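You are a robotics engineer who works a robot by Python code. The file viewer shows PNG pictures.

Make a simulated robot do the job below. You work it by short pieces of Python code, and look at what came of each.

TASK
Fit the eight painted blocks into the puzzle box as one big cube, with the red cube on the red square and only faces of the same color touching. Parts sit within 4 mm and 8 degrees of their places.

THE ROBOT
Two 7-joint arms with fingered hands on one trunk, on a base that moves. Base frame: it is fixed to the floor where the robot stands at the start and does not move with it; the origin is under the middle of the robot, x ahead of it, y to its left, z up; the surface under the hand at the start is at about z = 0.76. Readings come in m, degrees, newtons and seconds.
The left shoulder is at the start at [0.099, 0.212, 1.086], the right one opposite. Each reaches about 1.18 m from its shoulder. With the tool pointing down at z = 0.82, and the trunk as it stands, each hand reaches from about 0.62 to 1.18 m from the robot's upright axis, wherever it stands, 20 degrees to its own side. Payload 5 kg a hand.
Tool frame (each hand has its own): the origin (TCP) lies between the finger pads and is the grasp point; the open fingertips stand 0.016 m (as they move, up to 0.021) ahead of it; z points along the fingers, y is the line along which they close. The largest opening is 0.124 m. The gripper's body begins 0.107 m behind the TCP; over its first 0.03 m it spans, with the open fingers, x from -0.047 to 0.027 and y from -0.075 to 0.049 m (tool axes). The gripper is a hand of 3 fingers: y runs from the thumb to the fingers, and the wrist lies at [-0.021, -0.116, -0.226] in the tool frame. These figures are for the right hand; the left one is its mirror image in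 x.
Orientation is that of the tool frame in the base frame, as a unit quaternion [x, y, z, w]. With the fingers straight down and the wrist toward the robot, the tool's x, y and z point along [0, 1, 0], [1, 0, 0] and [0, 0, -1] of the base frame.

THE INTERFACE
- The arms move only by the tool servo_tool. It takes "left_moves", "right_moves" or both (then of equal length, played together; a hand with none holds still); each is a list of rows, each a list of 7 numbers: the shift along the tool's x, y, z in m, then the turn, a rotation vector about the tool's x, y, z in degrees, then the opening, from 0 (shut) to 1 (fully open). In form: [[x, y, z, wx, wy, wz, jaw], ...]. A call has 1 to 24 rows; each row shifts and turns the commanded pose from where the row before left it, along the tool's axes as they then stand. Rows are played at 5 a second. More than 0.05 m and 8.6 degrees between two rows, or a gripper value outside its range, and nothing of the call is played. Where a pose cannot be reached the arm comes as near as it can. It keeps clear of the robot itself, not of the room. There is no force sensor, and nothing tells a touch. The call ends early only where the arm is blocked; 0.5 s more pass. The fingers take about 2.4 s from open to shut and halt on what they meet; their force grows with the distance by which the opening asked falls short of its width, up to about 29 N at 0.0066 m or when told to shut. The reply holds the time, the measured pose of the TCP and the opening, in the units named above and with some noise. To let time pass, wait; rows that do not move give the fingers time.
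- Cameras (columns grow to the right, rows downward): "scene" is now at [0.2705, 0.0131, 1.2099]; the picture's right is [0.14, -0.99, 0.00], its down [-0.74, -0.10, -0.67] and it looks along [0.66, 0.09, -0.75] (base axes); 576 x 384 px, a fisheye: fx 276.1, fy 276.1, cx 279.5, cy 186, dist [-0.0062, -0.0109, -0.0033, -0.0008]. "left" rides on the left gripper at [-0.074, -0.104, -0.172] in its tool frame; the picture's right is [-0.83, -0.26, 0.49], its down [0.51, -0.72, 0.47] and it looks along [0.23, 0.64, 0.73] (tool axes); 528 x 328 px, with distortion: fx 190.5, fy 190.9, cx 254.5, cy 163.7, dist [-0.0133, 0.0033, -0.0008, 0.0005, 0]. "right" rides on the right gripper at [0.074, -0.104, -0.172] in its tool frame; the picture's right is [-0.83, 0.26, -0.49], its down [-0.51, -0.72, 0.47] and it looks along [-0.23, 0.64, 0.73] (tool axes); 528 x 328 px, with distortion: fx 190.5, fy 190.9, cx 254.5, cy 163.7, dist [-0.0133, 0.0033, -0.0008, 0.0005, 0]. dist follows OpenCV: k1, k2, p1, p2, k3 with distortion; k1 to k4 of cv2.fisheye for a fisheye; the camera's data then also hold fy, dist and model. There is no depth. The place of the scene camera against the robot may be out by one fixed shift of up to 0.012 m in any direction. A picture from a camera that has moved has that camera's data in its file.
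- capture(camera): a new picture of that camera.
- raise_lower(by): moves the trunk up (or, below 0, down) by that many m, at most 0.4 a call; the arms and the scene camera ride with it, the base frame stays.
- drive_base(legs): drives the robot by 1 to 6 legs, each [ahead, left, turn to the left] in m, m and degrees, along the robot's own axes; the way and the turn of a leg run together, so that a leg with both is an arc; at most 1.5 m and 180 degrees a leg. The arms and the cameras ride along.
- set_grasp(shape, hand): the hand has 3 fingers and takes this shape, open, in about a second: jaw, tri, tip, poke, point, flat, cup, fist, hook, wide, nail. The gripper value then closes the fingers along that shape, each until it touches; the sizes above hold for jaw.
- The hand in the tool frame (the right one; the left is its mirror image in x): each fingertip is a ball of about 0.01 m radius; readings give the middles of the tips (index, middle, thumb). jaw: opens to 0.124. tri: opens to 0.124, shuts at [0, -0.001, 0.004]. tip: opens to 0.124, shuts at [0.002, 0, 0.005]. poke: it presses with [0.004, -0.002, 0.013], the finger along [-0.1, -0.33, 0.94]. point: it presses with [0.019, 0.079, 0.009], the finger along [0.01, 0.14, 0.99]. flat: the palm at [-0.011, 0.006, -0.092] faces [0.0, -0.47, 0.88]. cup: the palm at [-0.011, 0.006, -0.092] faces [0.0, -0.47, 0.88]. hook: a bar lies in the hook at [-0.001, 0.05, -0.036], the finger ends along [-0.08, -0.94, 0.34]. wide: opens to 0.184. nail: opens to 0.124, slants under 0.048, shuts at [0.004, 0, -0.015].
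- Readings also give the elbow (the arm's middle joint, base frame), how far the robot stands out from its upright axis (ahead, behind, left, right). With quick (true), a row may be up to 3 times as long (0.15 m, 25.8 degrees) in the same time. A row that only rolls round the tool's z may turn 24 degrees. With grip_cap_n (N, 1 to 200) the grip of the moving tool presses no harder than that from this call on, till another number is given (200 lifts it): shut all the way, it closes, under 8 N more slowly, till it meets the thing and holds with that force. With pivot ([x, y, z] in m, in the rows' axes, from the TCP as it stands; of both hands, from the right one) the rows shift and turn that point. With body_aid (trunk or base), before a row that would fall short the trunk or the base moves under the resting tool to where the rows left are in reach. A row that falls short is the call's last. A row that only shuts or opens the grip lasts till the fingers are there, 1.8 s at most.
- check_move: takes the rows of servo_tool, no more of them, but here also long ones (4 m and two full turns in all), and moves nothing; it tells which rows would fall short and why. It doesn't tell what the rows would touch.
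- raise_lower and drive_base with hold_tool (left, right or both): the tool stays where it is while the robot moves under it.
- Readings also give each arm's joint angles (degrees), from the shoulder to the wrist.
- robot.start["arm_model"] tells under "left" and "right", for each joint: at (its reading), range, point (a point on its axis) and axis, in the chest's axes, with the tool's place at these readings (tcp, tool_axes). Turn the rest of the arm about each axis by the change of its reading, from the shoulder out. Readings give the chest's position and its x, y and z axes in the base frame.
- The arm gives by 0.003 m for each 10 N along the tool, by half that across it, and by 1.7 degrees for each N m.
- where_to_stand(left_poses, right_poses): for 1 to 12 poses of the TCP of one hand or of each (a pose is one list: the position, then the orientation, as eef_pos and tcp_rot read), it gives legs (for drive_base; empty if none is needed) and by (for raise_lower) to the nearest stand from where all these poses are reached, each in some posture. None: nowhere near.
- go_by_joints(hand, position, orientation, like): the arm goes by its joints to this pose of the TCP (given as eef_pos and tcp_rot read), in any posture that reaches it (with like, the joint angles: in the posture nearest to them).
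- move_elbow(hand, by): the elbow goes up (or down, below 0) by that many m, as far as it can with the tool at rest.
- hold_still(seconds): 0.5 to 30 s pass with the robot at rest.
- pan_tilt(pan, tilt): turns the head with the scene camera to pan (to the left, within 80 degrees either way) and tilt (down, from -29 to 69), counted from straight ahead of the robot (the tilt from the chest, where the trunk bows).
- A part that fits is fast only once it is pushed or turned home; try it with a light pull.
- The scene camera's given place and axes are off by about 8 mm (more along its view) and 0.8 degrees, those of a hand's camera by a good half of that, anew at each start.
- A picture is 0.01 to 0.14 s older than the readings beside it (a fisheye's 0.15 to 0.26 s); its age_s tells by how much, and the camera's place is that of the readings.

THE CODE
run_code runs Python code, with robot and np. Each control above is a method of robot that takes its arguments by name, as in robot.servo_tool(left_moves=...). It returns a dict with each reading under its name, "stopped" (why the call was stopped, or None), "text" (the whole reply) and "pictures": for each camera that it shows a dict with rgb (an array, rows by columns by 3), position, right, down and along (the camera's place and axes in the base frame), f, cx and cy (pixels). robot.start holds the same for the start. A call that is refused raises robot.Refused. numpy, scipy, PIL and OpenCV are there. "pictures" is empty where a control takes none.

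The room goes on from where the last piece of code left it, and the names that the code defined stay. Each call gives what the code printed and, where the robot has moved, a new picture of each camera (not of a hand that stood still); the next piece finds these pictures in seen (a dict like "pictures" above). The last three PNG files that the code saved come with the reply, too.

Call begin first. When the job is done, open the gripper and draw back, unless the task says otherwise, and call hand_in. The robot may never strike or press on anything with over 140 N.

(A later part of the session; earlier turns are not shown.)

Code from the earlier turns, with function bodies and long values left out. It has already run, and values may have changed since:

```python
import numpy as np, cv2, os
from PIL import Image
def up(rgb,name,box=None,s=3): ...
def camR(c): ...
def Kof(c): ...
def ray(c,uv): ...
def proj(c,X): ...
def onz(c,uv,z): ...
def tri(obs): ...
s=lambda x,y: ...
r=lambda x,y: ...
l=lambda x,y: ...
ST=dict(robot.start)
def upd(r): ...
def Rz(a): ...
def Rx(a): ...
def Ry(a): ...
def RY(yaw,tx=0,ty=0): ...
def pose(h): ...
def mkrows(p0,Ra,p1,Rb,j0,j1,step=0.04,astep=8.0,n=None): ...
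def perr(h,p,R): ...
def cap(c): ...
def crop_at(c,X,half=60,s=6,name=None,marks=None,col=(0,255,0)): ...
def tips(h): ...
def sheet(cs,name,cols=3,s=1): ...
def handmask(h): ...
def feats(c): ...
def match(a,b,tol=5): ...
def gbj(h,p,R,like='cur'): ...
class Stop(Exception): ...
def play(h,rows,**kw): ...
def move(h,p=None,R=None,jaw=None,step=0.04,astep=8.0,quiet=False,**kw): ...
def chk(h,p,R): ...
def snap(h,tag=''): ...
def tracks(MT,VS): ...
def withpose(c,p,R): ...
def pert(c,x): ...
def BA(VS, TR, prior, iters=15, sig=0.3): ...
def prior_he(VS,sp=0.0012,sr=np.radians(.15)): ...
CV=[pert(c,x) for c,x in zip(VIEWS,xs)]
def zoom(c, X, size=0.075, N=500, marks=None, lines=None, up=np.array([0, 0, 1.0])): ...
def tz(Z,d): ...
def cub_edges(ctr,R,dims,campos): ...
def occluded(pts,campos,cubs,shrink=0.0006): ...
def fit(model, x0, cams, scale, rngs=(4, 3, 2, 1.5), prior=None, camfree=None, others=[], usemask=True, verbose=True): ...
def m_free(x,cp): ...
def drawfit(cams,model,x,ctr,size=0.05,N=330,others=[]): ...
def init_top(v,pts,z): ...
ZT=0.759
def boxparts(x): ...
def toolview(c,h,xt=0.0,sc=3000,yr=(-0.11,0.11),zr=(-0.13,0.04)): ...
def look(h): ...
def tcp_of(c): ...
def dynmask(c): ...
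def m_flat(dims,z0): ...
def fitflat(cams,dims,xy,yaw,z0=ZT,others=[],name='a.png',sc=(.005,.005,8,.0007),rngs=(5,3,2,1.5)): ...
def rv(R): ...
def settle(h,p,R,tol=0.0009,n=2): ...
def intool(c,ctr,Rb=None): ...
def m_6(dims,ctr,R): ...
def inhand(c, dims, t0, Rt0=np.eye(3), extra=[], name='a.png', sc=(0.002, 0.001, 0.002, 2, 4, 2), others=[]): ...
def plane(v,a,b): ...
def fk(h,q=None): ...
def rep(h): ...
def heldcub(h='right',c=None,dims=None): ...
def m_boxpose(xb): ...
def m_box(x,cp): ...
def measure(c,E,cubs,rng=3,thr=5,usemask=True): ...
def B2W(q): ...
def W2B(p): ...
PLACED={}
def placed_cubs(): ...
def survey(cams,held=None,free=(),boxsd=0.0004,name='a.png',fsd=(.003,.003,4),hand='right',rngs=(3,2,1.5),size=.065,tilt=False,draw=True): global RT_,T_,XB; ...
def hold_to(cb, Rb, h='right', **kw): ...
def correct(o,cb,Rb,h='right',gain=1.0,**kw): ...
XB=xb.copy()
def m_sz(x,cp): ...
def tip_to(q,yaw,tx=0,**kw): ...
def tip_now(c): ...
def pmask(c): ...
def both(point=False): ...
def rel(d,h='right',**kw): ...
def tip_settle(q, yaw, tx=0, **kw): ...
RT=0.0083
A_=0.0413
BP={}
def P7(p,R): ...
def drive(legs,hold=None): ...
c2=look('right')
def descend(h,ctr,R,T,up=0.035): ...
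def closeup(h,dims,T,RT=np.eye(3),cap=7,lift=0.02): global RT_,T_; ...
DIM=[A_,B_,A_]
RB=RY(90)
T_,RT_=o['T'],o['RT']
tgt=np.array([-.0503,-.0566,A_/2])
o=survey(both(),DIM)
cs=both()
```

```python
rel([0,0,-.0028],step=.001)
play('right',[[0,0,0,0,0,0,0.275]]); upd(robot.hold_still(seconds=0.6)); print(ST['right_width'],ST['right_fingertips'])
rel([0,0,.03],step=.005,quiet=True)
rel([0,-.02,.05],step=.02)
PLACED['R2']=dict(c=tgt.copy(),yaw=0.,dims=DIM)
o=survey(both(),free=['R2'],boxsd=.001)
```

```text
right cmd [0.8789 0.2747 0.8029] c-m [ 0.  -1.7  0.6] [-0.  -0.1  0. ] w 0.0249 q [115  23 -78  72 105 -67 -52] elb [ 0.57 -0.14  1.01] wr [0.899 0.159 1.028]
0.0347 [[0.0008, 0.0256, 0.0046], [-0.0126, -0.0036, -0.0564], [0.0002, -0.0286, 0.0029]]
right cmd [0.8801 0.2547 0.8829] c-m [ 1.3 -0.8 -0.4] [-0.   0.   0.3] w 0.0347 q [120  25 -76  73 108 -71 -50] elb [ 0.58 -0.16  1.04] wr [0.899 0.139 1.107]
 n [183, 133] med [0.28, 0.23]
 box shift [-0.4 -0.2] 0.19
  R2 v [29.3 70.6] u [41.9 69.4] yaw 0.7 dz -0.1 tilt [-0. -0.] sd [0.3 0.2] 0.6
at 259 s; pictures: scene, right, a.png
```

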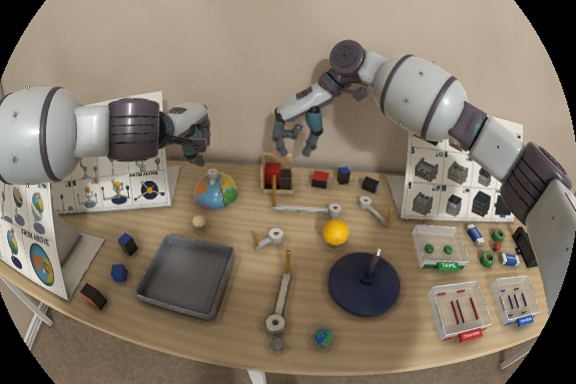

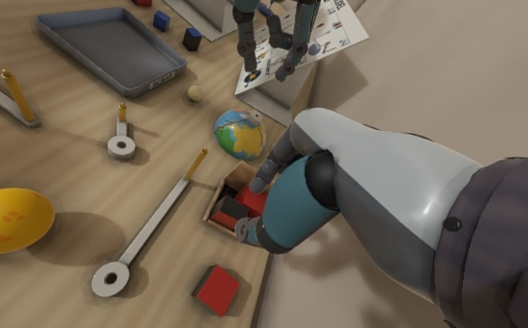

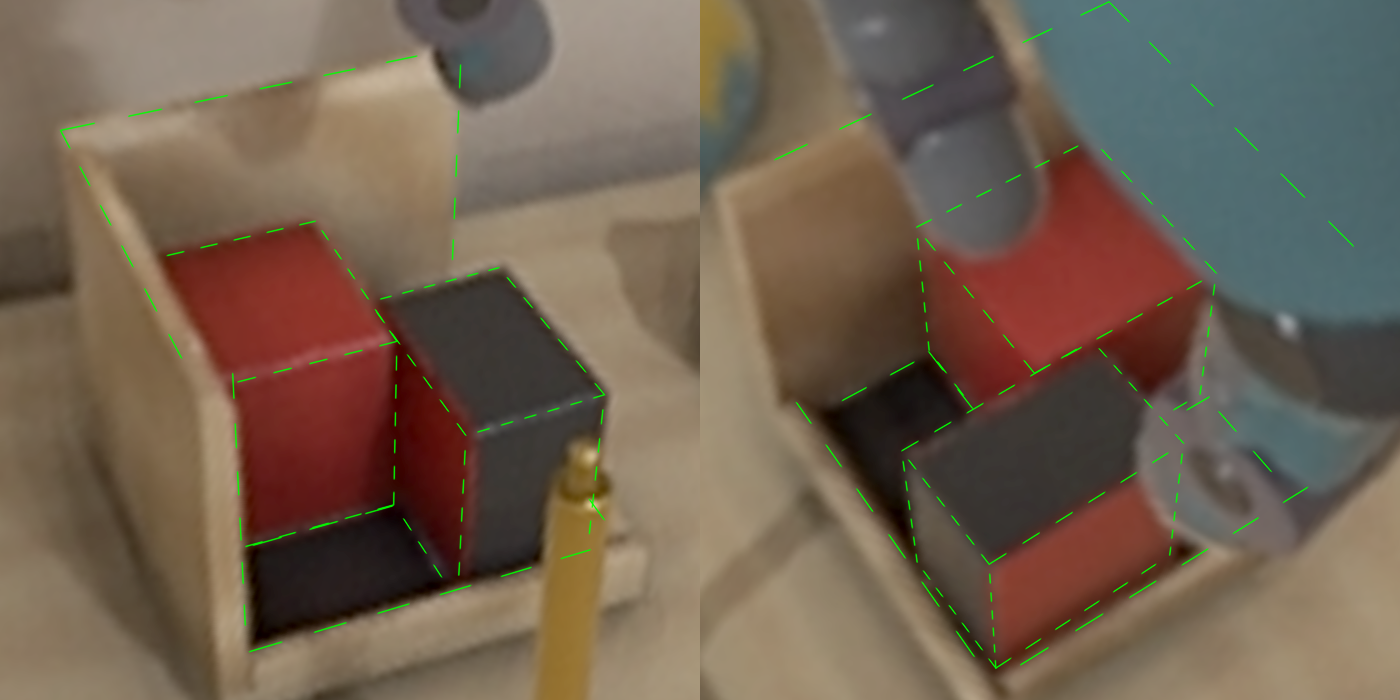

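```python
def to_point():
    move('right',[0.83,0.2,0.93],RY(50),quiet=True); upd(robot.set_grasp(shape='point',hand='right'))
def push(name,axis,lat,h,goal,yaw,first=0.004,dlat=0.0):
    # push block along +X (axis 0) or +Y (axis 1); lat: other coordinate of the tip; goal: wanted coordinate of the pushed face
    b=PLACED[name]; face=b['c'][axis]-b['dims'][axis]/2
    q=np.zeros(3); q[axis]=face-RT-.007; q[1-axis]=lat; q[2]=h
    tip_to(q+[0,0,.07],yaw,quiet=True,step=.03)
    e=tip_settle(q+[0,0,.03],yaw,step=.015)
    rel(e+[0,0,-.03],step=.008,quiet=True)
    o=survey(both(),draw=False); t=tip_now(o['cams'][1]); print(' tip',np.round(t*1e3,1))
    d=q-t; d[axis]=0.002; rel(d,quiet=True)
    d=np.zeros(3); d[axis]=goal-first-RT-(t[axis]+.002); d[1-axis]=dlat; rel(d,step=.003)
    b['c'][axis]=goal-first+b['dims'][axis]/2
    o=survey(both(),free=[name],rngs=(4,3,2,1.5)); t=tip_now(o['cams'][1]); print(' tip',np.round(t*1e3,1)); return o
def finish_push(name,axis,goal,n=3):
    b=PLACED[name]
    for i in range(n):
        left=goal-(b['c'][axis]-b['dims'][axis]/2)
        if left<.0005: break
        d=np.zeros(3); d[axis]=min(left,.005 if i==0 else .0012); rel(d,step=.0015,quiet=True); b['c'][axis]+=d[axis]
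        o=survey(both(),free=[name],boxsd=.001,draw=False); print(' tip',np.round(tip_now(o['cams'][1])*1e3,1))
def back_off(axis,name):
    d=np.array([0,0,.002]); d[axis]=-.01; rel(d,step=.004,quiet=True)
    d=np.array([-.005,-.025,.065]); rel(d,step=.02,quiet=True)
    return survey(both(),free=name,boxsd=.001)
to_point()
o=push('R2',0,-.0558,.020,-.0421,45)
```

```text
n [173, 57] med [0.29, 0.16]
 box shift [-0.1  0.1] 0.16
 tip err [-0.9 -0.2 -1.8]
 n [175, 59] med [0.28, 0.18]
 box shift [-0.1  0. ] 0.29
 tip [-86.1 -53.7  18.1]
right cmd [0.8366 0.2057 0.7891] c-m [-0.4 -0.5  0.2] [ 0.1  0.1 -0.3] w 0.0 q [119  39 -89  99  72 -52  20] elb [ 0.52 -0.26  1.04] wr [0.771 0.111 1.015]
 n [171, 101] med [0.32, 0.18]
 box shift [-0.1 -0.2] 0.14
  R2 v [ 3.8 45.1] u [41.7 69.2] yaw -3.0 dz 0.0 tilt [-0. -0.] sd [0.6 0.4] 1.1
 tip [-53.5 -55.8  21.4]
at 271 s; pictures: scene, right, a.png
```

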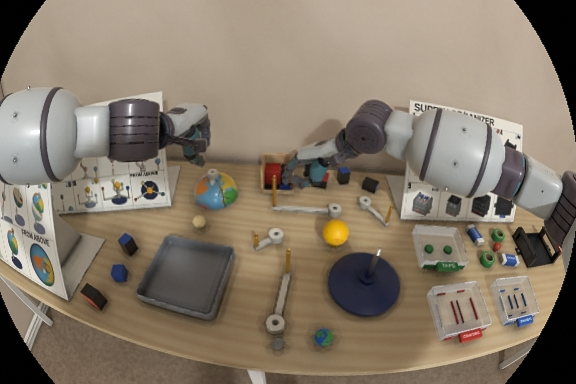

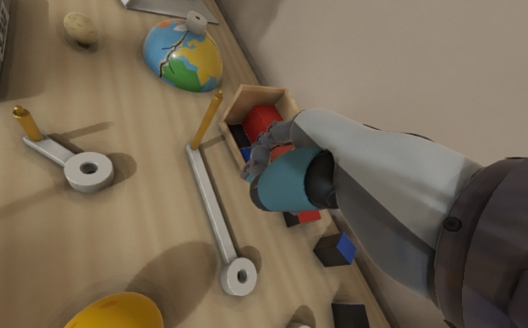

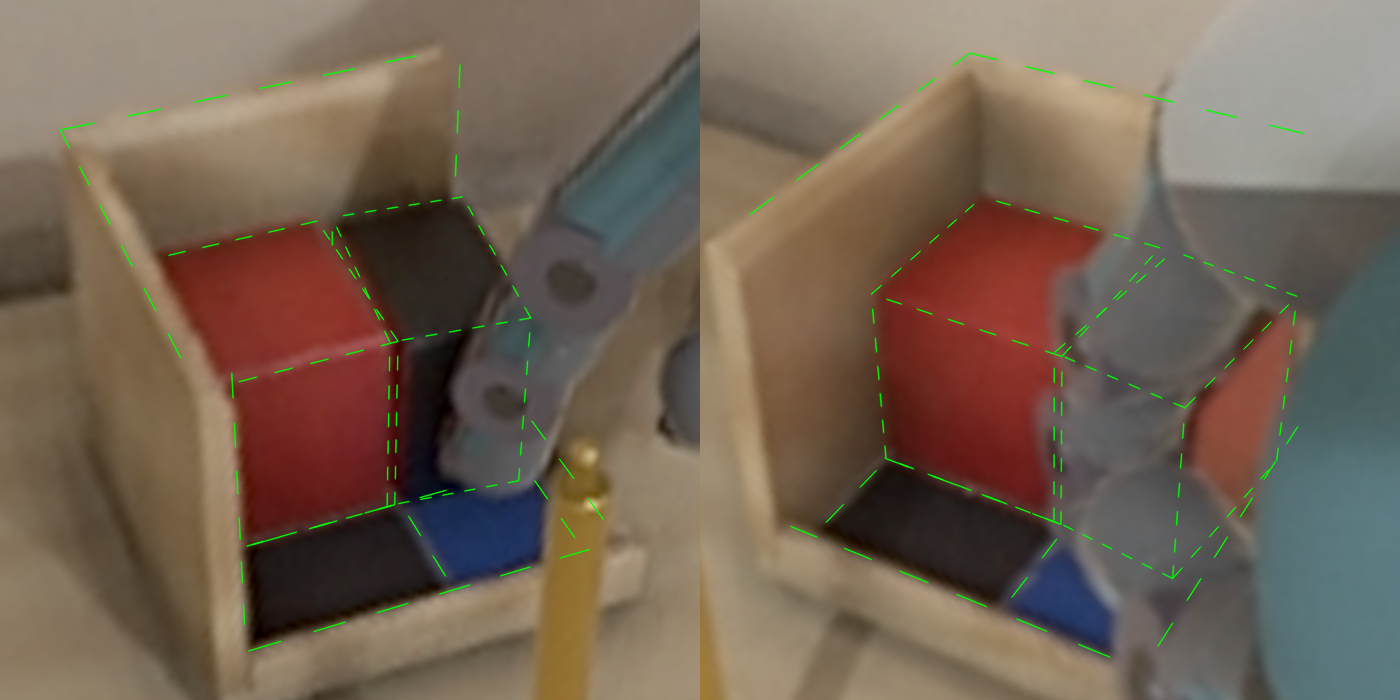

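```python
rel([.0034,0,0],step=.001,quiet=True); PLACED['R2']['c'][0]+=.0034; PLACED['R2']['yaw']=-1
o=survey(both(),free=['R2'],draw=False); print(' tip',np.round(tip_now(o['cams'][1])*1e3,1))
rel([-.01,0,.002],step=.004,quiet=True)
tip_to([-.07,-.11,.09],65,step=.02)
o=survey(both(),free=['R2','red'],boxsd=.001)
```

```text
n [169, 110] med [0.28, 0.23]
 box shift [-0.1 -0.1] 0.1
  R2 v [ 0.9 42.2] u [41.8 69.3] yaw -4.5 dz 0.0 tilt [-0. -0.] sd [0.5 0.3] 1.4
 tip [-51.2 -56.5  21.1]
right cmd [0.8508 0.1429 0.8591] c-m [-0.2 -0.1  0.2] [-0.3  0.3  0.2] w 0.0 q [121  43 -83  92  98 -58 -18] elb [ 0.5  -0.29  1.06] wr [0.82  0.024 1.085]
 n [200, 116] med [0.28, 0.2]
 box shift [-0.1  0. ] 0.25
  red v [ 1.1 42.4] u [ 0.  41.3] yaw -1.2 dz -0.3 tilt [ 0. -0.] sd [0.3 0.3] 1.0
  R2 v [ 0.8 42.1] u [42.2 69.7] yaw -5.3 dz 0.1 tilt [-0.  0.] sd [0.3 0.3] 0.7
at 277 s; pictures: scene, right, a.png
```

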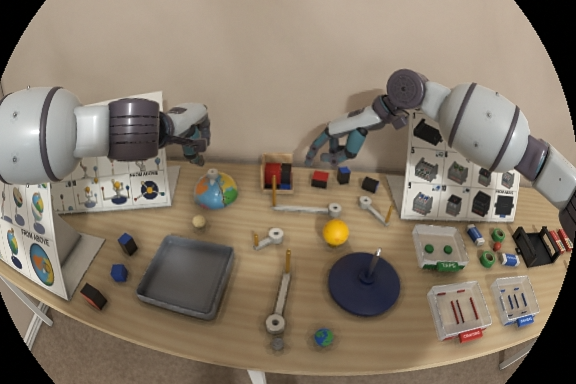

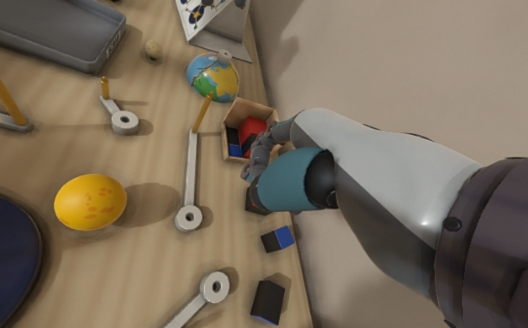

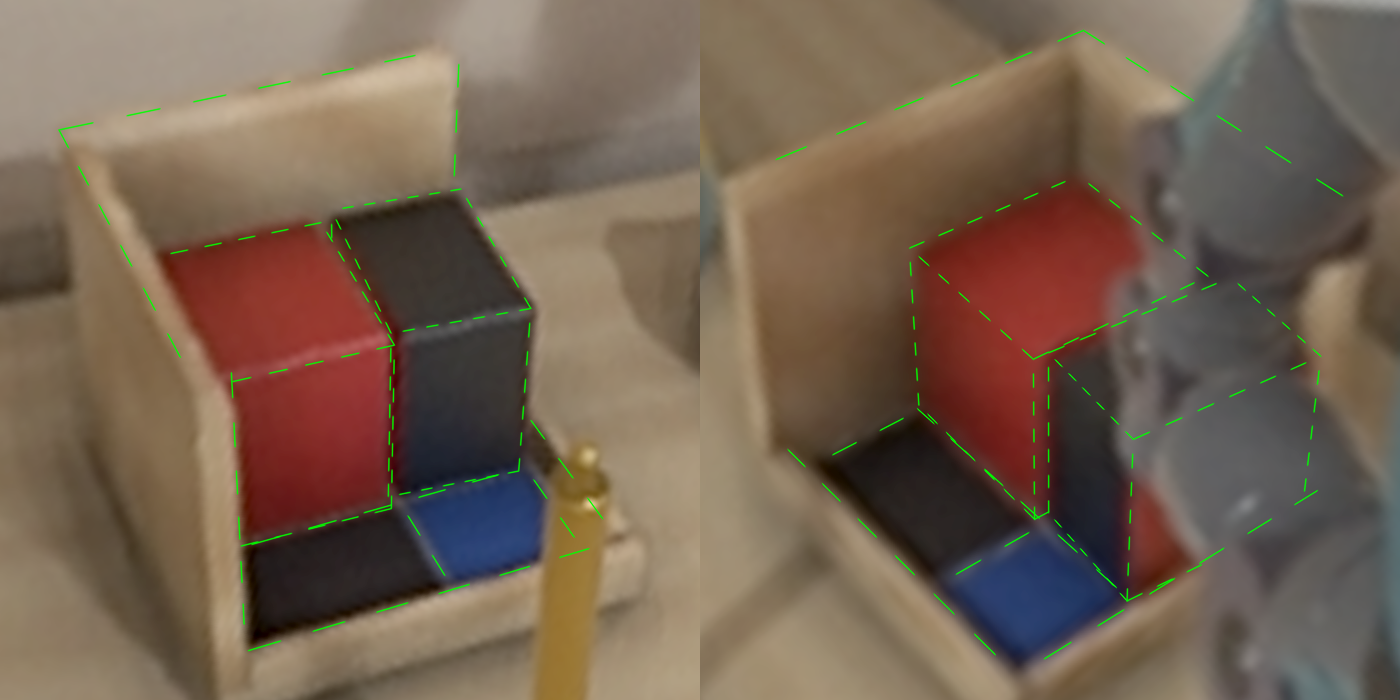

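```python
def inspect(free,extra=True,**kw):
    move('right',[0.84,0.17,0.89],RY(15),quiet=True,step=.03); cs=both()
    return survey(cs,free=free,boxsd=.001,**kw)
o=inspect(['R2','red'])
sheet([zoom(c,B2W([-.03,-.04,.03]),.05,750) for c in o['cams']],'b.png',2)
```

```text
n [203, 225] med [0.33, 0.24]
 box shift [-0.  -0.3] -0.2
  red v [ 1.4 42.7] u [-0.6 40.7] yaw -1.0 dz -0.0 tilt [-0. -0.] sd [0.3 0.2] 0.8
  R2 v [ 0.8 42.1] u [42.2 69.7] yaw -4.2 dz -0.1 tilt [0. 0.] sd [0.3 0.2] 0.6
at 280 s; pictures: scene, right, a.png, b.png
```

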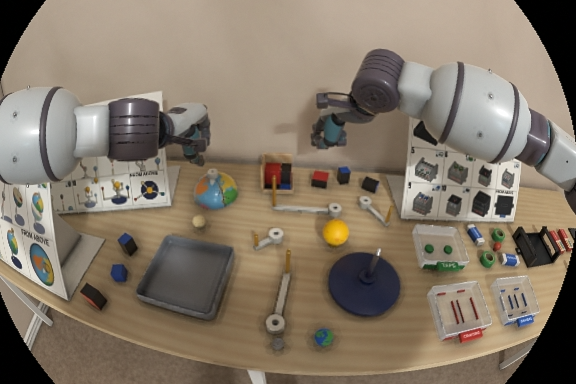

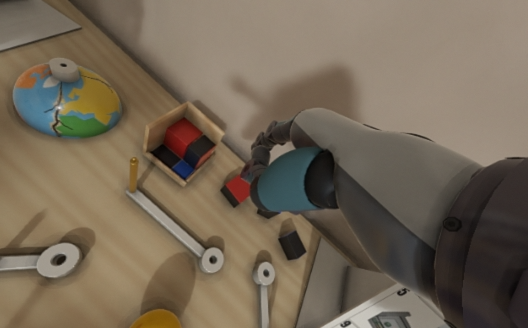

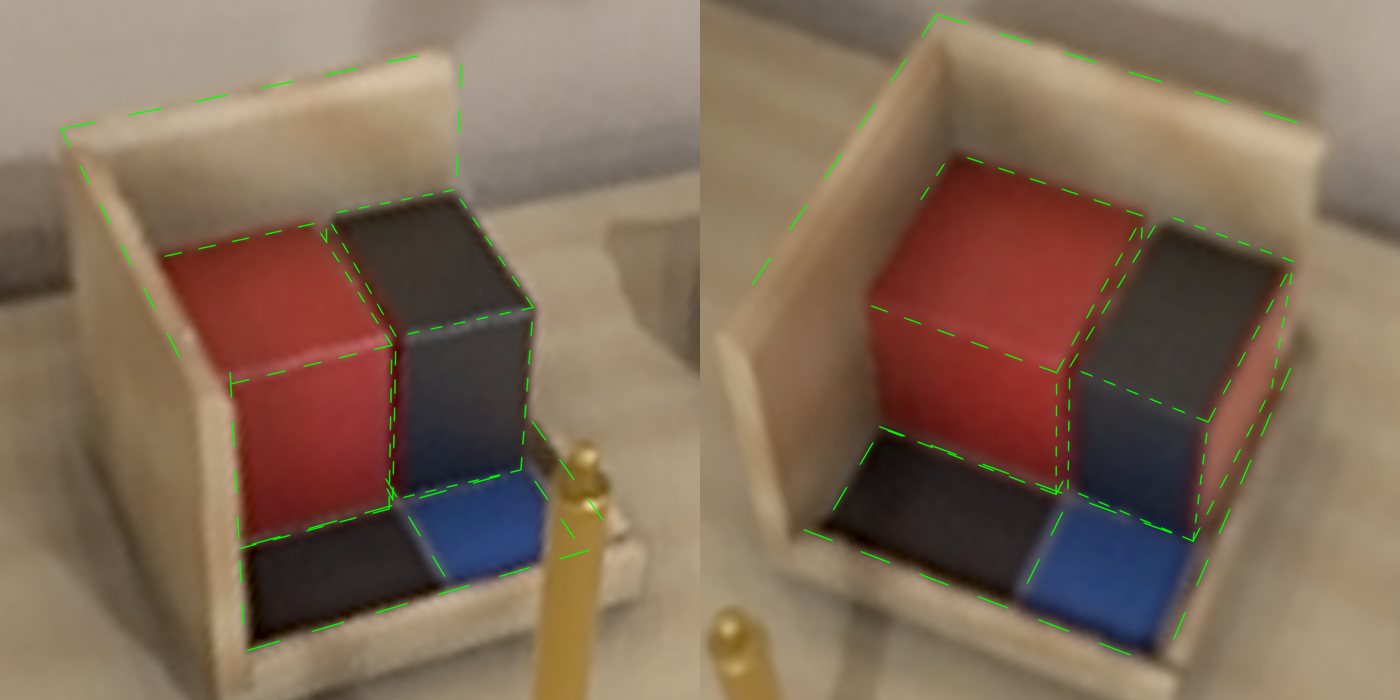

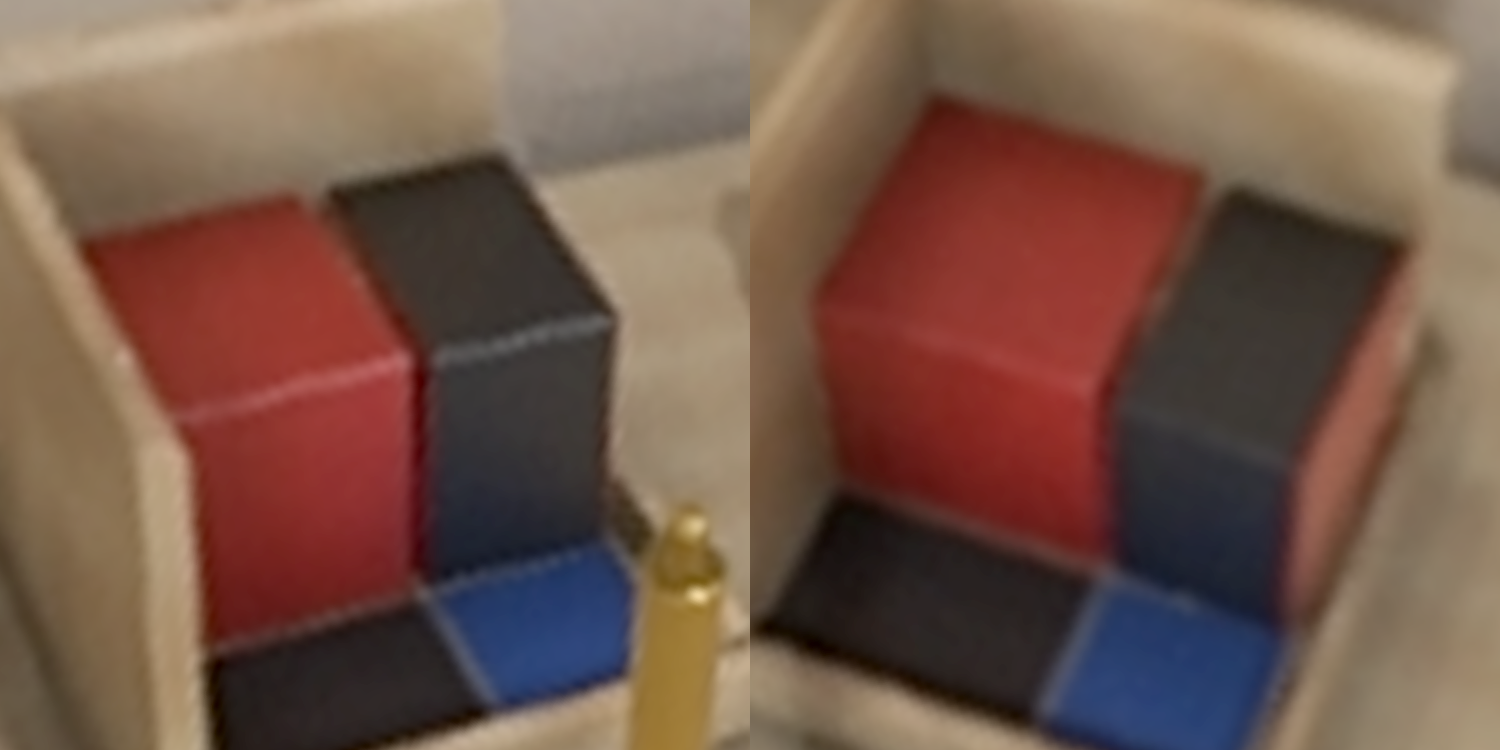

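```python
def goto_tip(q,yaw,up=.03):
    q=np.array(q,float)
    tip_to(q+[0,0,.07],yaw,quiet=True,step=.03)
    e=tip_settle(q+[0,0,up],yaw,step=.015)
    rel(e+[0,0,-up],step=.008,quiet=True)
    o=survey(both(),draw=False); t=tip_now(o['cams'][1]); print(' tip',np.round(t*1e3,1)); return t
def creep(t,axis,goal,lat,free,h=None):
    # advance the fingertip to the goal coordinate in ever smaller measured steps
    for i in range(5):
        d=np.zeros(3); left=goal-t[axis]
        if left<.0004: break
        d[axis]=left-.002 if left>.004 else min(left,.0012)
        if i==0: d[1-axis]=lat-t[1-axis]
        rel(d,step=.0015,quiet=True)
        o=survey(both(),free=free,draw=False,fsd=(.0015,.0015,3)); t=tip_now(o['cams'][1]); print(' tip',np.round(t*1e3,1))
    return t
t=goto_tip([-.019,-.089,.021],62)
t=creep(t,1,-.0768,-.019,['R2'])
rel([-.002,-.01,.002],step=.004,quiet=True); rel([-.01,-.02,.07],step=.02,quiet=True)
o=inspect(['R2','red'])
sheet([zoom(c,B2W([-.03,-.04,.03]),.05,750) for c in o['cams']],'b.png',2)
```

```text
n [202, 213] med [0.32, 0.22]
 box shift [ 0.  -0.1] 0.01
 tip err [-1.1 -1.6  0.5]
 n [200, 220] med [0.3, 0.18]
 box shift [ 0.1 -0.3] 0.05
 tip [-19.4 -88.8  22.3]
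 n [191, 214] med [0.28, 0.17]
 box shift [ 0.1 -0.3] 0.07
  R2 v [ 1.  42.3] u [41.6 69.1] yaw -4.6 dz 0.1 tilt [-0.  0.] sd [0.2 0.2] 0.5
 tip [-18.5 -79.7  22.1]
 n [191, 214] med [0.26, 0.2]
 box shift [ 0.1 -0.2] 0.15
  R2 v [ 1.3 42.6] u [40.9 68.4] yaw -3.6 dz 0.0 tilt [-0.  0.] sd [0.2 0.2] 0.5
 tip [-18.6 -78.   22.3]
 n [190, 211] med [0.26, 0.21]
 box shift [ 0.  -0.3] 0.15
  R2 v [ 1.3 42.6] u [40.8 68.3] yaw -3.3 dz -0.0 tilt [-0.  0.] sd [0.2 0.2] 0.5
 tip [-18.7 -77.3  22.4]
 n [190, 212] med [0.25, 0.19]
 box shift [ 0.2 -0.1] 0.1
  R2 v [ 1.4 42.7] u [40.9 68.4] yaw -3.4 dz -0.0 tilt [-0.  0.] sd [0.2 0.2] 0.5
 tip [-18.3 -76.2  22.2]
 n [201, 219] med [0.25, 0.21]
 box shift [ 0.3 -0.1] -0.11
  red v [ 1.4 42.7] u [-0.3 41. ] yaw -0.3 dz -0.1 tilt [ 0. -0.] sd [0.3 0.2] 0.7
  R2 v [ 0.8 42.1] u [40.5 68. ] yaw -1.3 dz 0.0 tilt [0. 0.] sd [0.3 0.2] 0.5
at 298 s; pictures: scene, right, a.png, b.png
```

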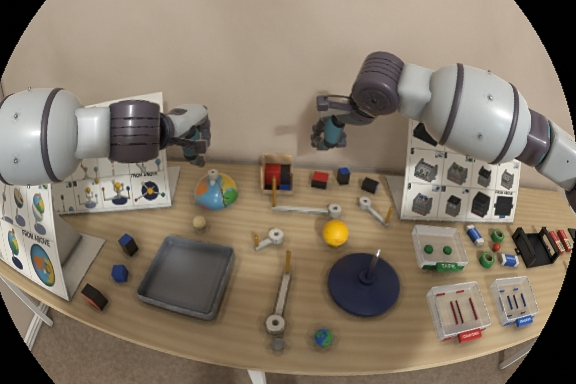

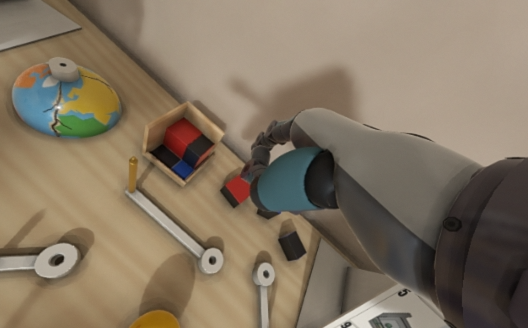

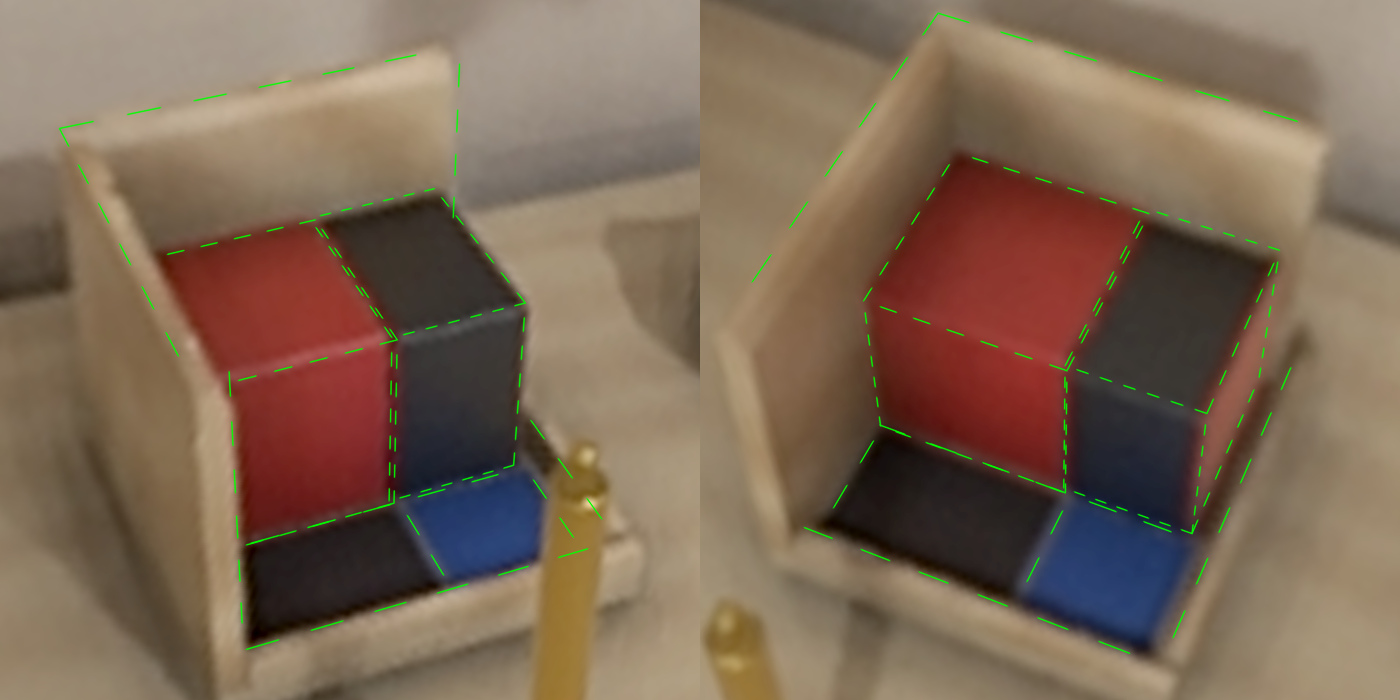

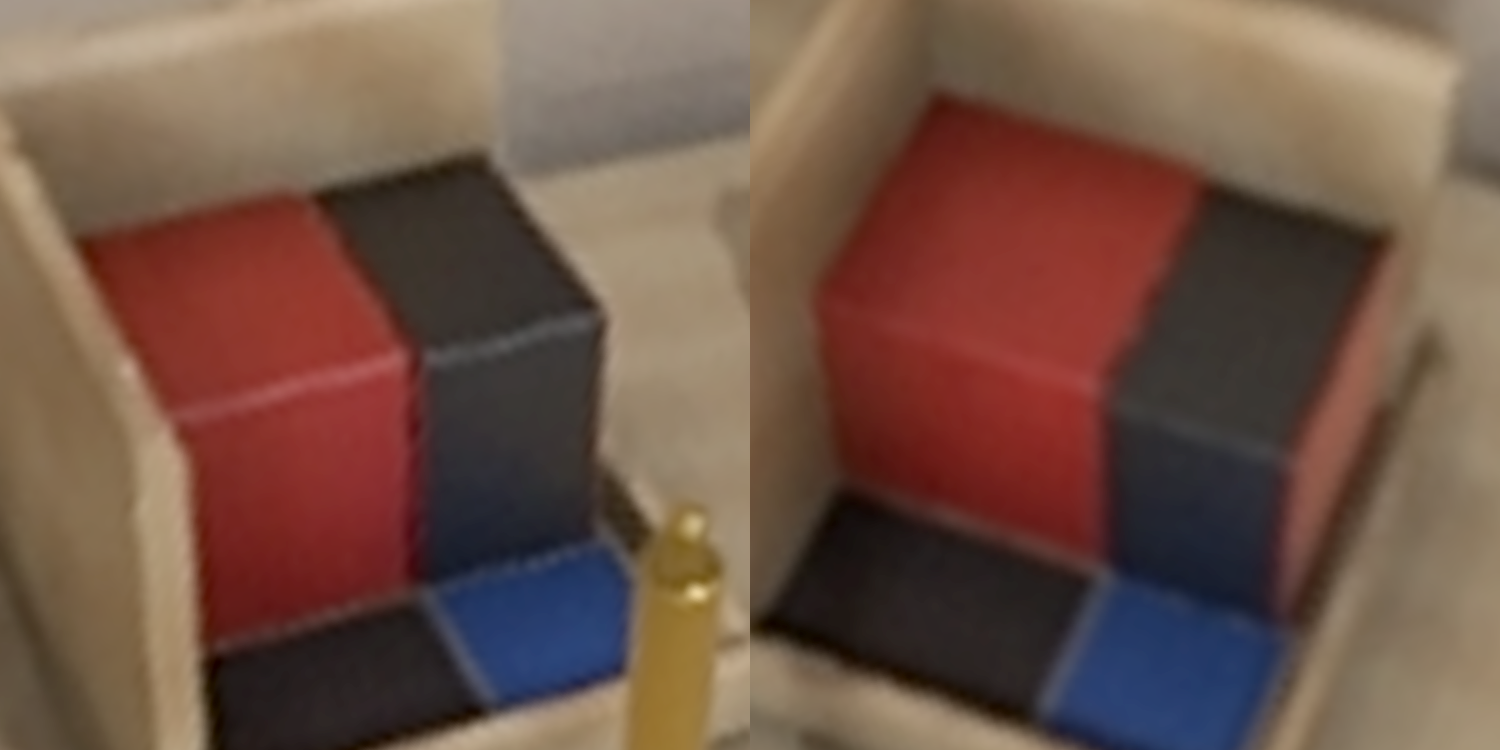

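```python
A_=0.041;B_=0.027;BIAS=-0.0002
PLACED['red'].update(dims=[A_]*3,c=np.array([-.0217,-.0205,A_/2]),yaw=0.)
PLACED['R2'].update(dims=[A_,B_,A_],c=np.array([-.0215,-.0545,A_/2]),yaw=-.5)
def topdown(c,xr=(0.4,1.0),yr=(-0.05,0.8),z=ZT,sc=1500):
    yy,xx=np.meshgrid(np.arange(yr[1],yr[0],-1/sc),np.arange(xr[1],xr[0],-1/sc))
    uv=proj(c,np.stack([xx,yy,np.full_like(xx,z)],-1).reshape(-1,3)).reshape(*xx.shape,2).astype(np.float32)
    im=cv2.remap(c['rgb'],uv[...,0],uv[...,1],cv2.INTER_CUBIC)
    for y in np.arange(0,0.81,.1): u=int((yr[1]-y)*sc); cv2.line(im,(u,0),(u,2000),(0,200,0),1); cv2.putText(im,'%.1f'%y,(u+2,12),0,.5,(0,255,0))
    for x in np.arange(.4,1.01,.1): u=int((xr[1]-x)*sc); cv2.line(im,(0,u),(2000,u),(0,200,0),1); cv2.putText(im,'%.1f'%x,(2,u-2),0,.5,(0,255,0))
    return im
Image.fromarray(topdown(CV[1])).save('a.png')
Image.fromarray(topdown(CV[14+1])).save('b.png')
chk('left',[.60,.60,1.02],RY(-10))
chk('left',[.4657,.6313,.797],RY(-12))
chk('right',[.4657,.6313,.797],RY(78))
```

```text
every row is in reach
left fingertips at the last pose, as now bent (base frame): [[0.625, 0.594, 1.014], [0.599, 0.613, 1.076], [0.574, 0.604, 1.015]]
left hand would fall short: row 6, 7, 8 (row 6: joint 4 at its end (1 is at the shoulder); short by 0.013 m and 1.0 degrees; the last pose is in reach with the trunk moved by 0.05 m; with body_aid the robot looks for a place from which the rows are in reach)
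left fingertips at the last pose, as now bent (base frame): [[0.491, 0.625, 0.791], [0.465, 0.644, 0.853], [0.44, 0.637, 0.792]]
right hand would fall short: row 5, 6, 7, 8 (row 5: the arm would meet the other arm; short by 0.042 m and 4.0 degrees; another posture of the arm reaches the last pose; with body_aid the robot looks for a place from which the rows are in reach)
right fingertips at the last pose, as now bent (base frame): [[0.463, 0.711, 0.798], [0.477, 0.619, 0.867], [0.451, 0.672, 0.831]]
at 298 s; pictures: scene, a.png, b.png
```

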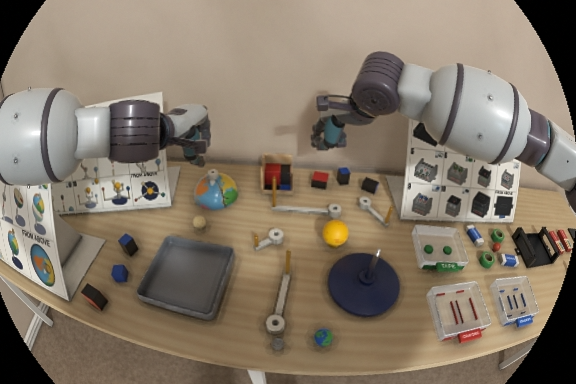

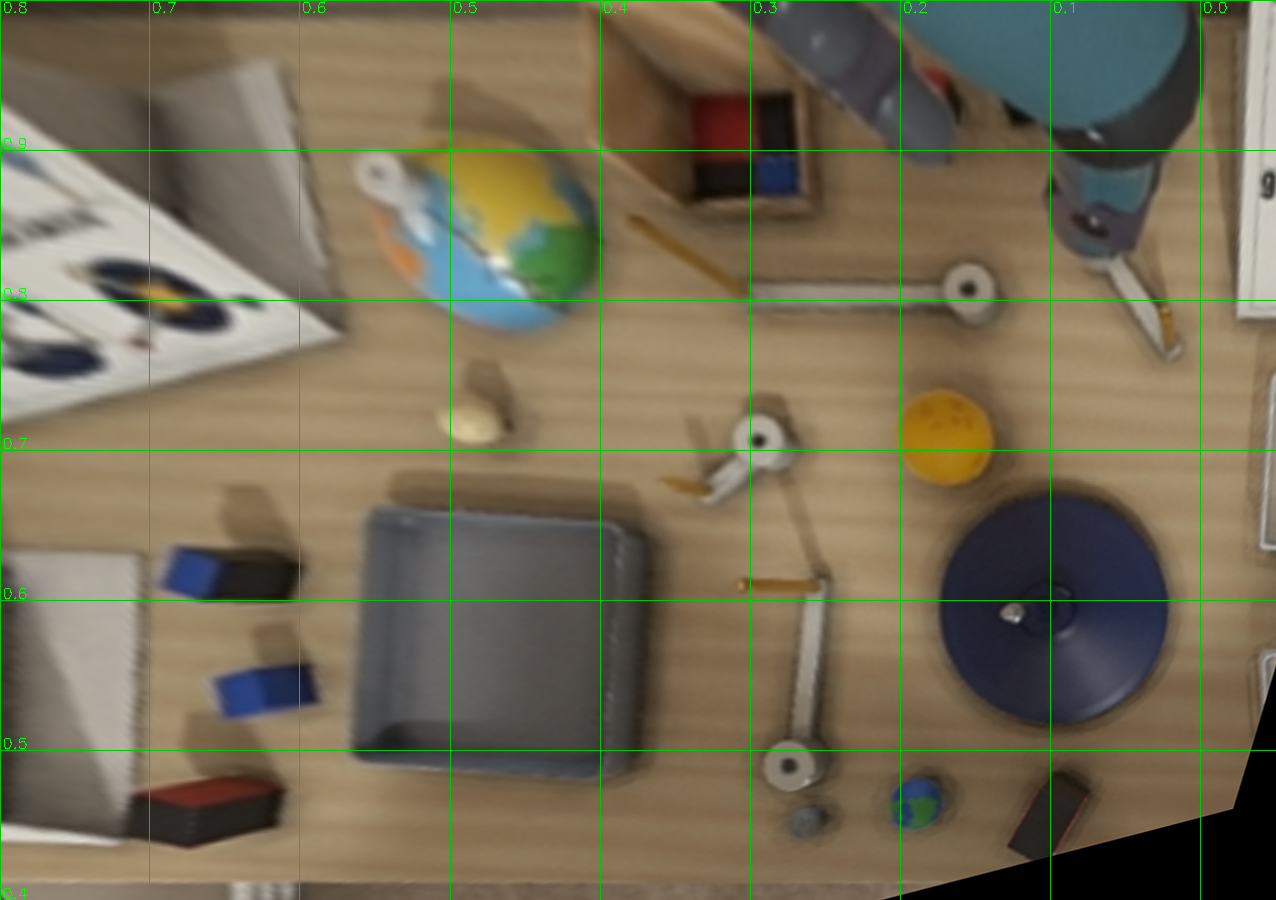

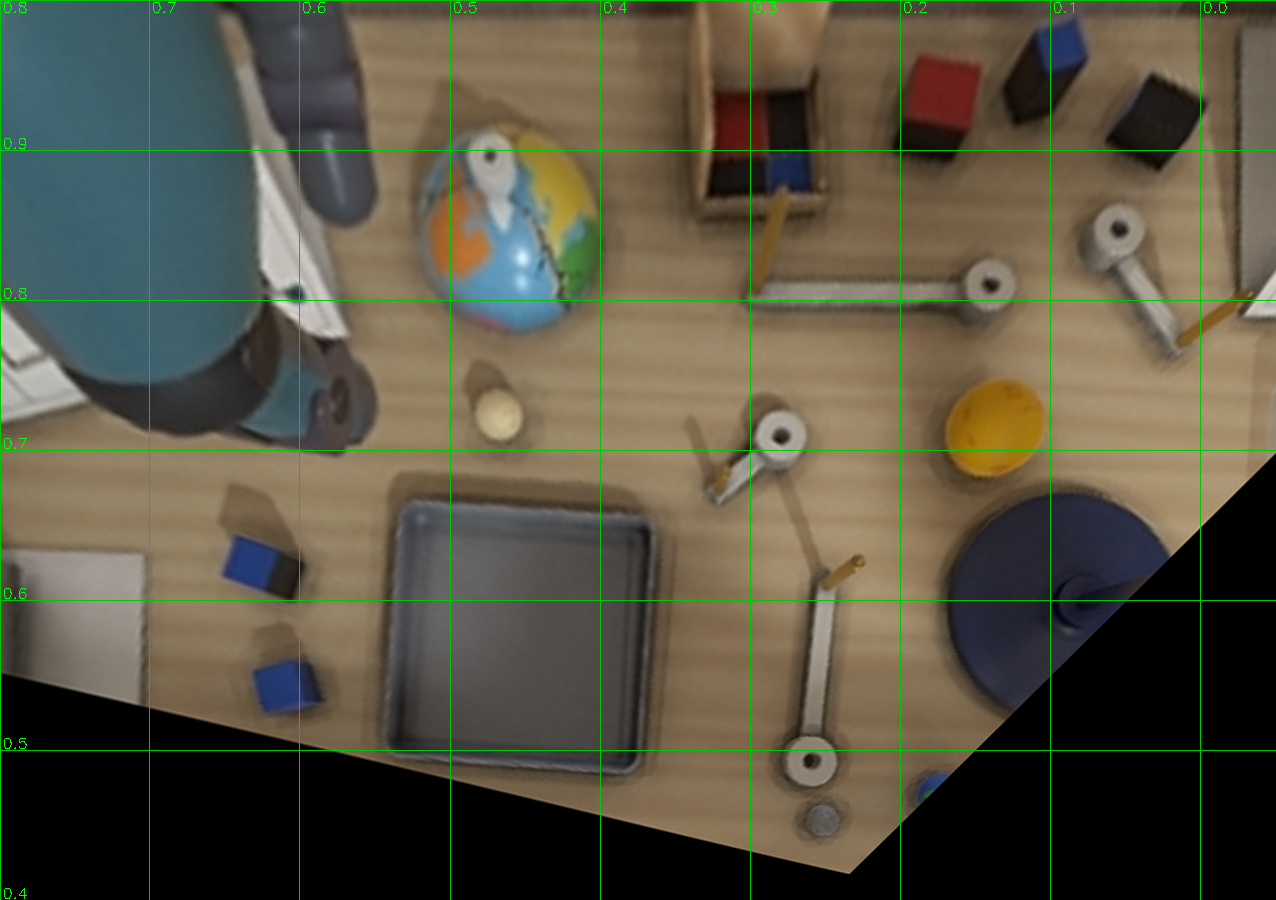

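```python
print('baseboard',onz(c2,np.array([[80,31.],[168,56]]),0.0),'brown thing foot',onz(c2,np.array([[72,32.],[5,24]]),0.0))
print('table leg foot',onz(c2,np.array([[163,218.],[168,58]]),0.0))
ZS=[zoom(CV[i],[0.6,0.9,0.9],.35,600) for i in (0,1,13)]
sheet(ZS,'a.png')
```

```text
baseboard [[-0.0422  1.5106  0.    ]
 [ 0.4744  1.5641  0.    ]] brown thing foot [[-0.0737  1.4753  0.    ]
 [-0.3142  1.3611  0.    ]]
table leg foot [[0.4712 0.3004 0.    ]
 [0.4748 1.5395 0.    ]]
at 298 s; pictures: a.png
```

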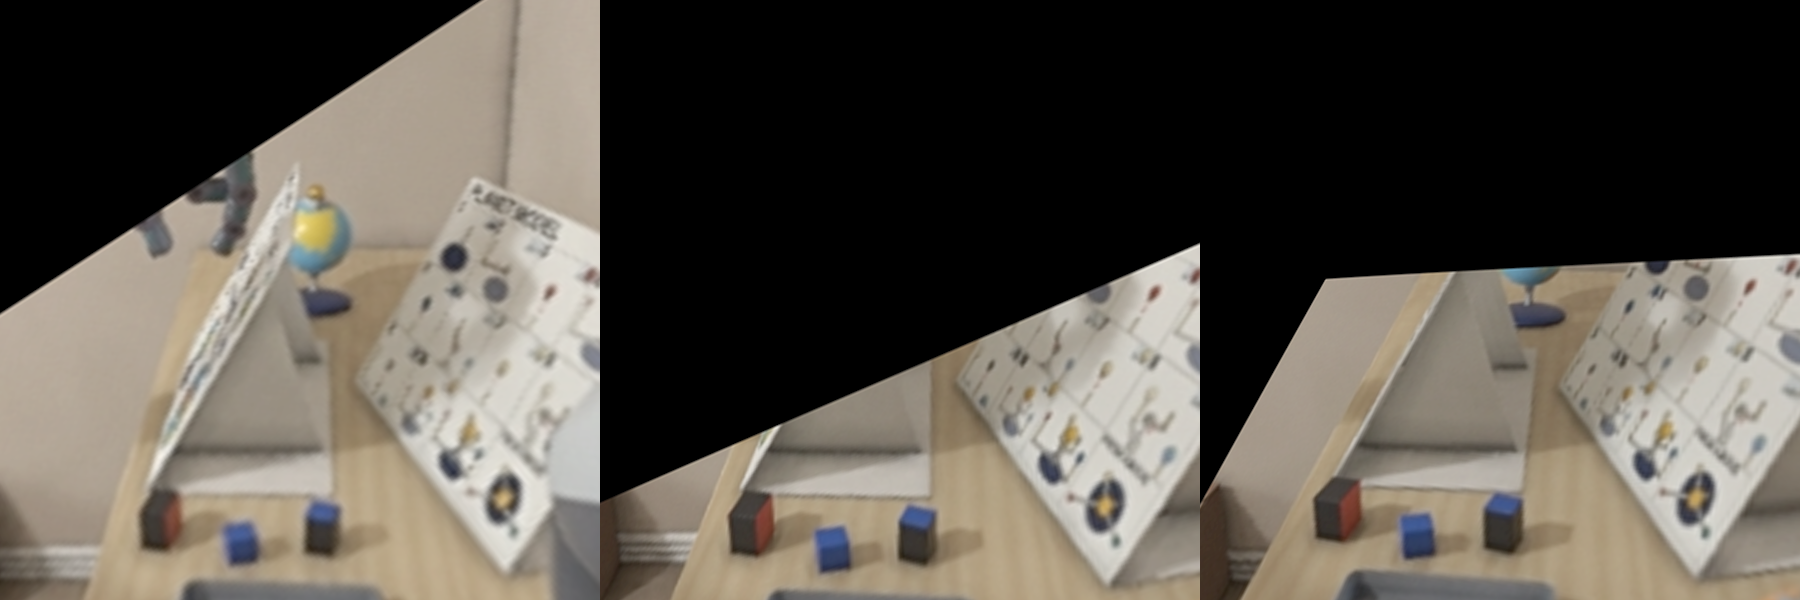

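```python
def park_left():
    move('left',[0.76,0.47,1.0],RY(0,-25),quiet=True)
    move('left',[0.72,0.55,1.14],RY(5,-20),quiet=True)
    move('left',[0.55,0.88,1.15],RY(25,-15))
def observe_left():
    move('left',[0.72,0.55,1.14],RY(5,-20),quiet=True)
    move('left',[0.76,0.47,1.0],RY(0,-25),quiet=True)
    move('left',[0.8,0.46,0.92],RY(0,-25))
move('right',[0.72,0.18,0.98],RY(60))
upd(robot.set_grasp(shape='tip',hand='right')); play('right',[[0,0,0,0,0,0,0.5]])
park_left()
drive([[-0.06,0.16,0]])
upd(robot.pan_tilt(pan=15,tilt=42))
chk('right',[.50,.56,.92],RY(78)); chk('right',[.4657,.6313,.797],RY(78))
```

```text
right cmd [0.72 0.18 0.98] c-m [-1.1 -1.7  1.2] [ 0.1  0.3 -0.1] w 0.1193 q [133  48 -84 113  94 -62   7] elb [ 0.47 -0.31  1.13] wr [0.681 0.071 1.204]
left cmd [0.55 0.88 1.15] c-m [-1.9  0.2 -0.9] [ 0.  -0.  -0.1] w 0.0298 q [  8  77  75 118  68 -94  31] elb [0.1  0.91 1.02] wr [0.388 0.827 1.339]
base [-0.0329, 0.3906, -0.2] [0.4926, 1.0404, 1.1532] [0.661, 0.3416, 0.9797]
every row is in reach
right fingertips at the last pose, as now bent (base frame): [[0.508, 0.601, 0.914], [0.512, 0.555, 0.976], [0.491, 0.521, 0.915]]
every row is in reach
right fingertips at the last pose, as now bent (base frame): [[0.474, 0.672, 0.79], [0.477, 0.627, 0.852], [0.457, 0.592, 0.791]]
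at 311 s; pictures: scene, right, left
```

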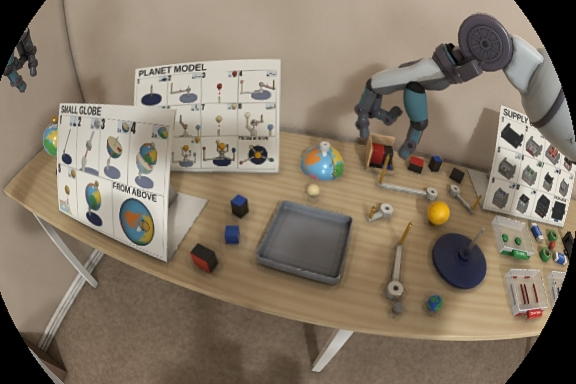

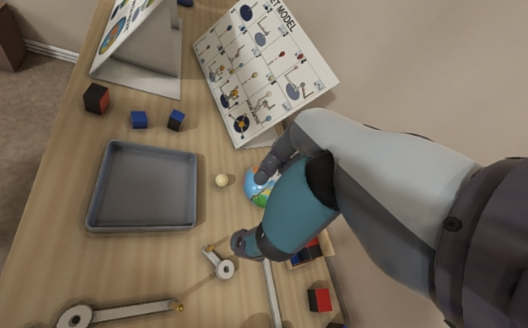

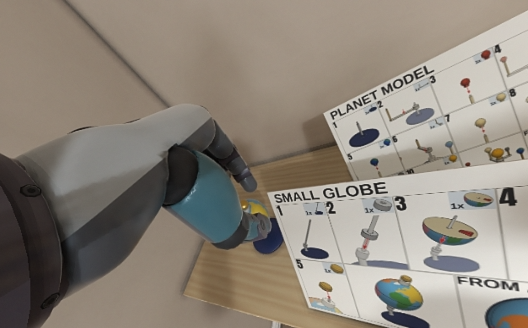

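```python
move('right',[0.58,0.5,0.92],RY(78)); c1=look('right')
move('right',[0.50,0.57,0.88],RY(78),jaw=0.47); c2=look('right')
BP['R3']=fitflat([c1,c2],[A_,B_,A_],BP['R3'][:2],BP['R3'][2])
ZS=[zoom(c,[0.47,0.71,0.80],.08,600) for c in (c1,c2)]; sheet(ZS,'b.png',2)
```

```text
right cmd [0.58 0.5  0.92] c-m [-1.  -2.3  1.5] [ 0.1  0.2 -0.1] w 0.0618 q [128  32 -86 115  90 -57   6] elb [ 0.49 -0.05  1.11] wr [0.577 0.386 1.145]
right cmd [0.5  0.57 0.88] c-m [ 1.1 -1.8  0. ] [ 0.1  0.1 -0.1] w 0.0577 q [128  24 -89 122  78 -56  24] elb [0.52 0.01 1.1 ] wr [0.495 0.456 1.105]
 n [47, 53] med [0.11, 0.26]
 fit [   0.4649    0.6324 -102.2598   -0.0003] sd [0.0005 0.0007 0.4832 0.0006]
at 315 s; pictures: scene, right, a.png, b.png
```

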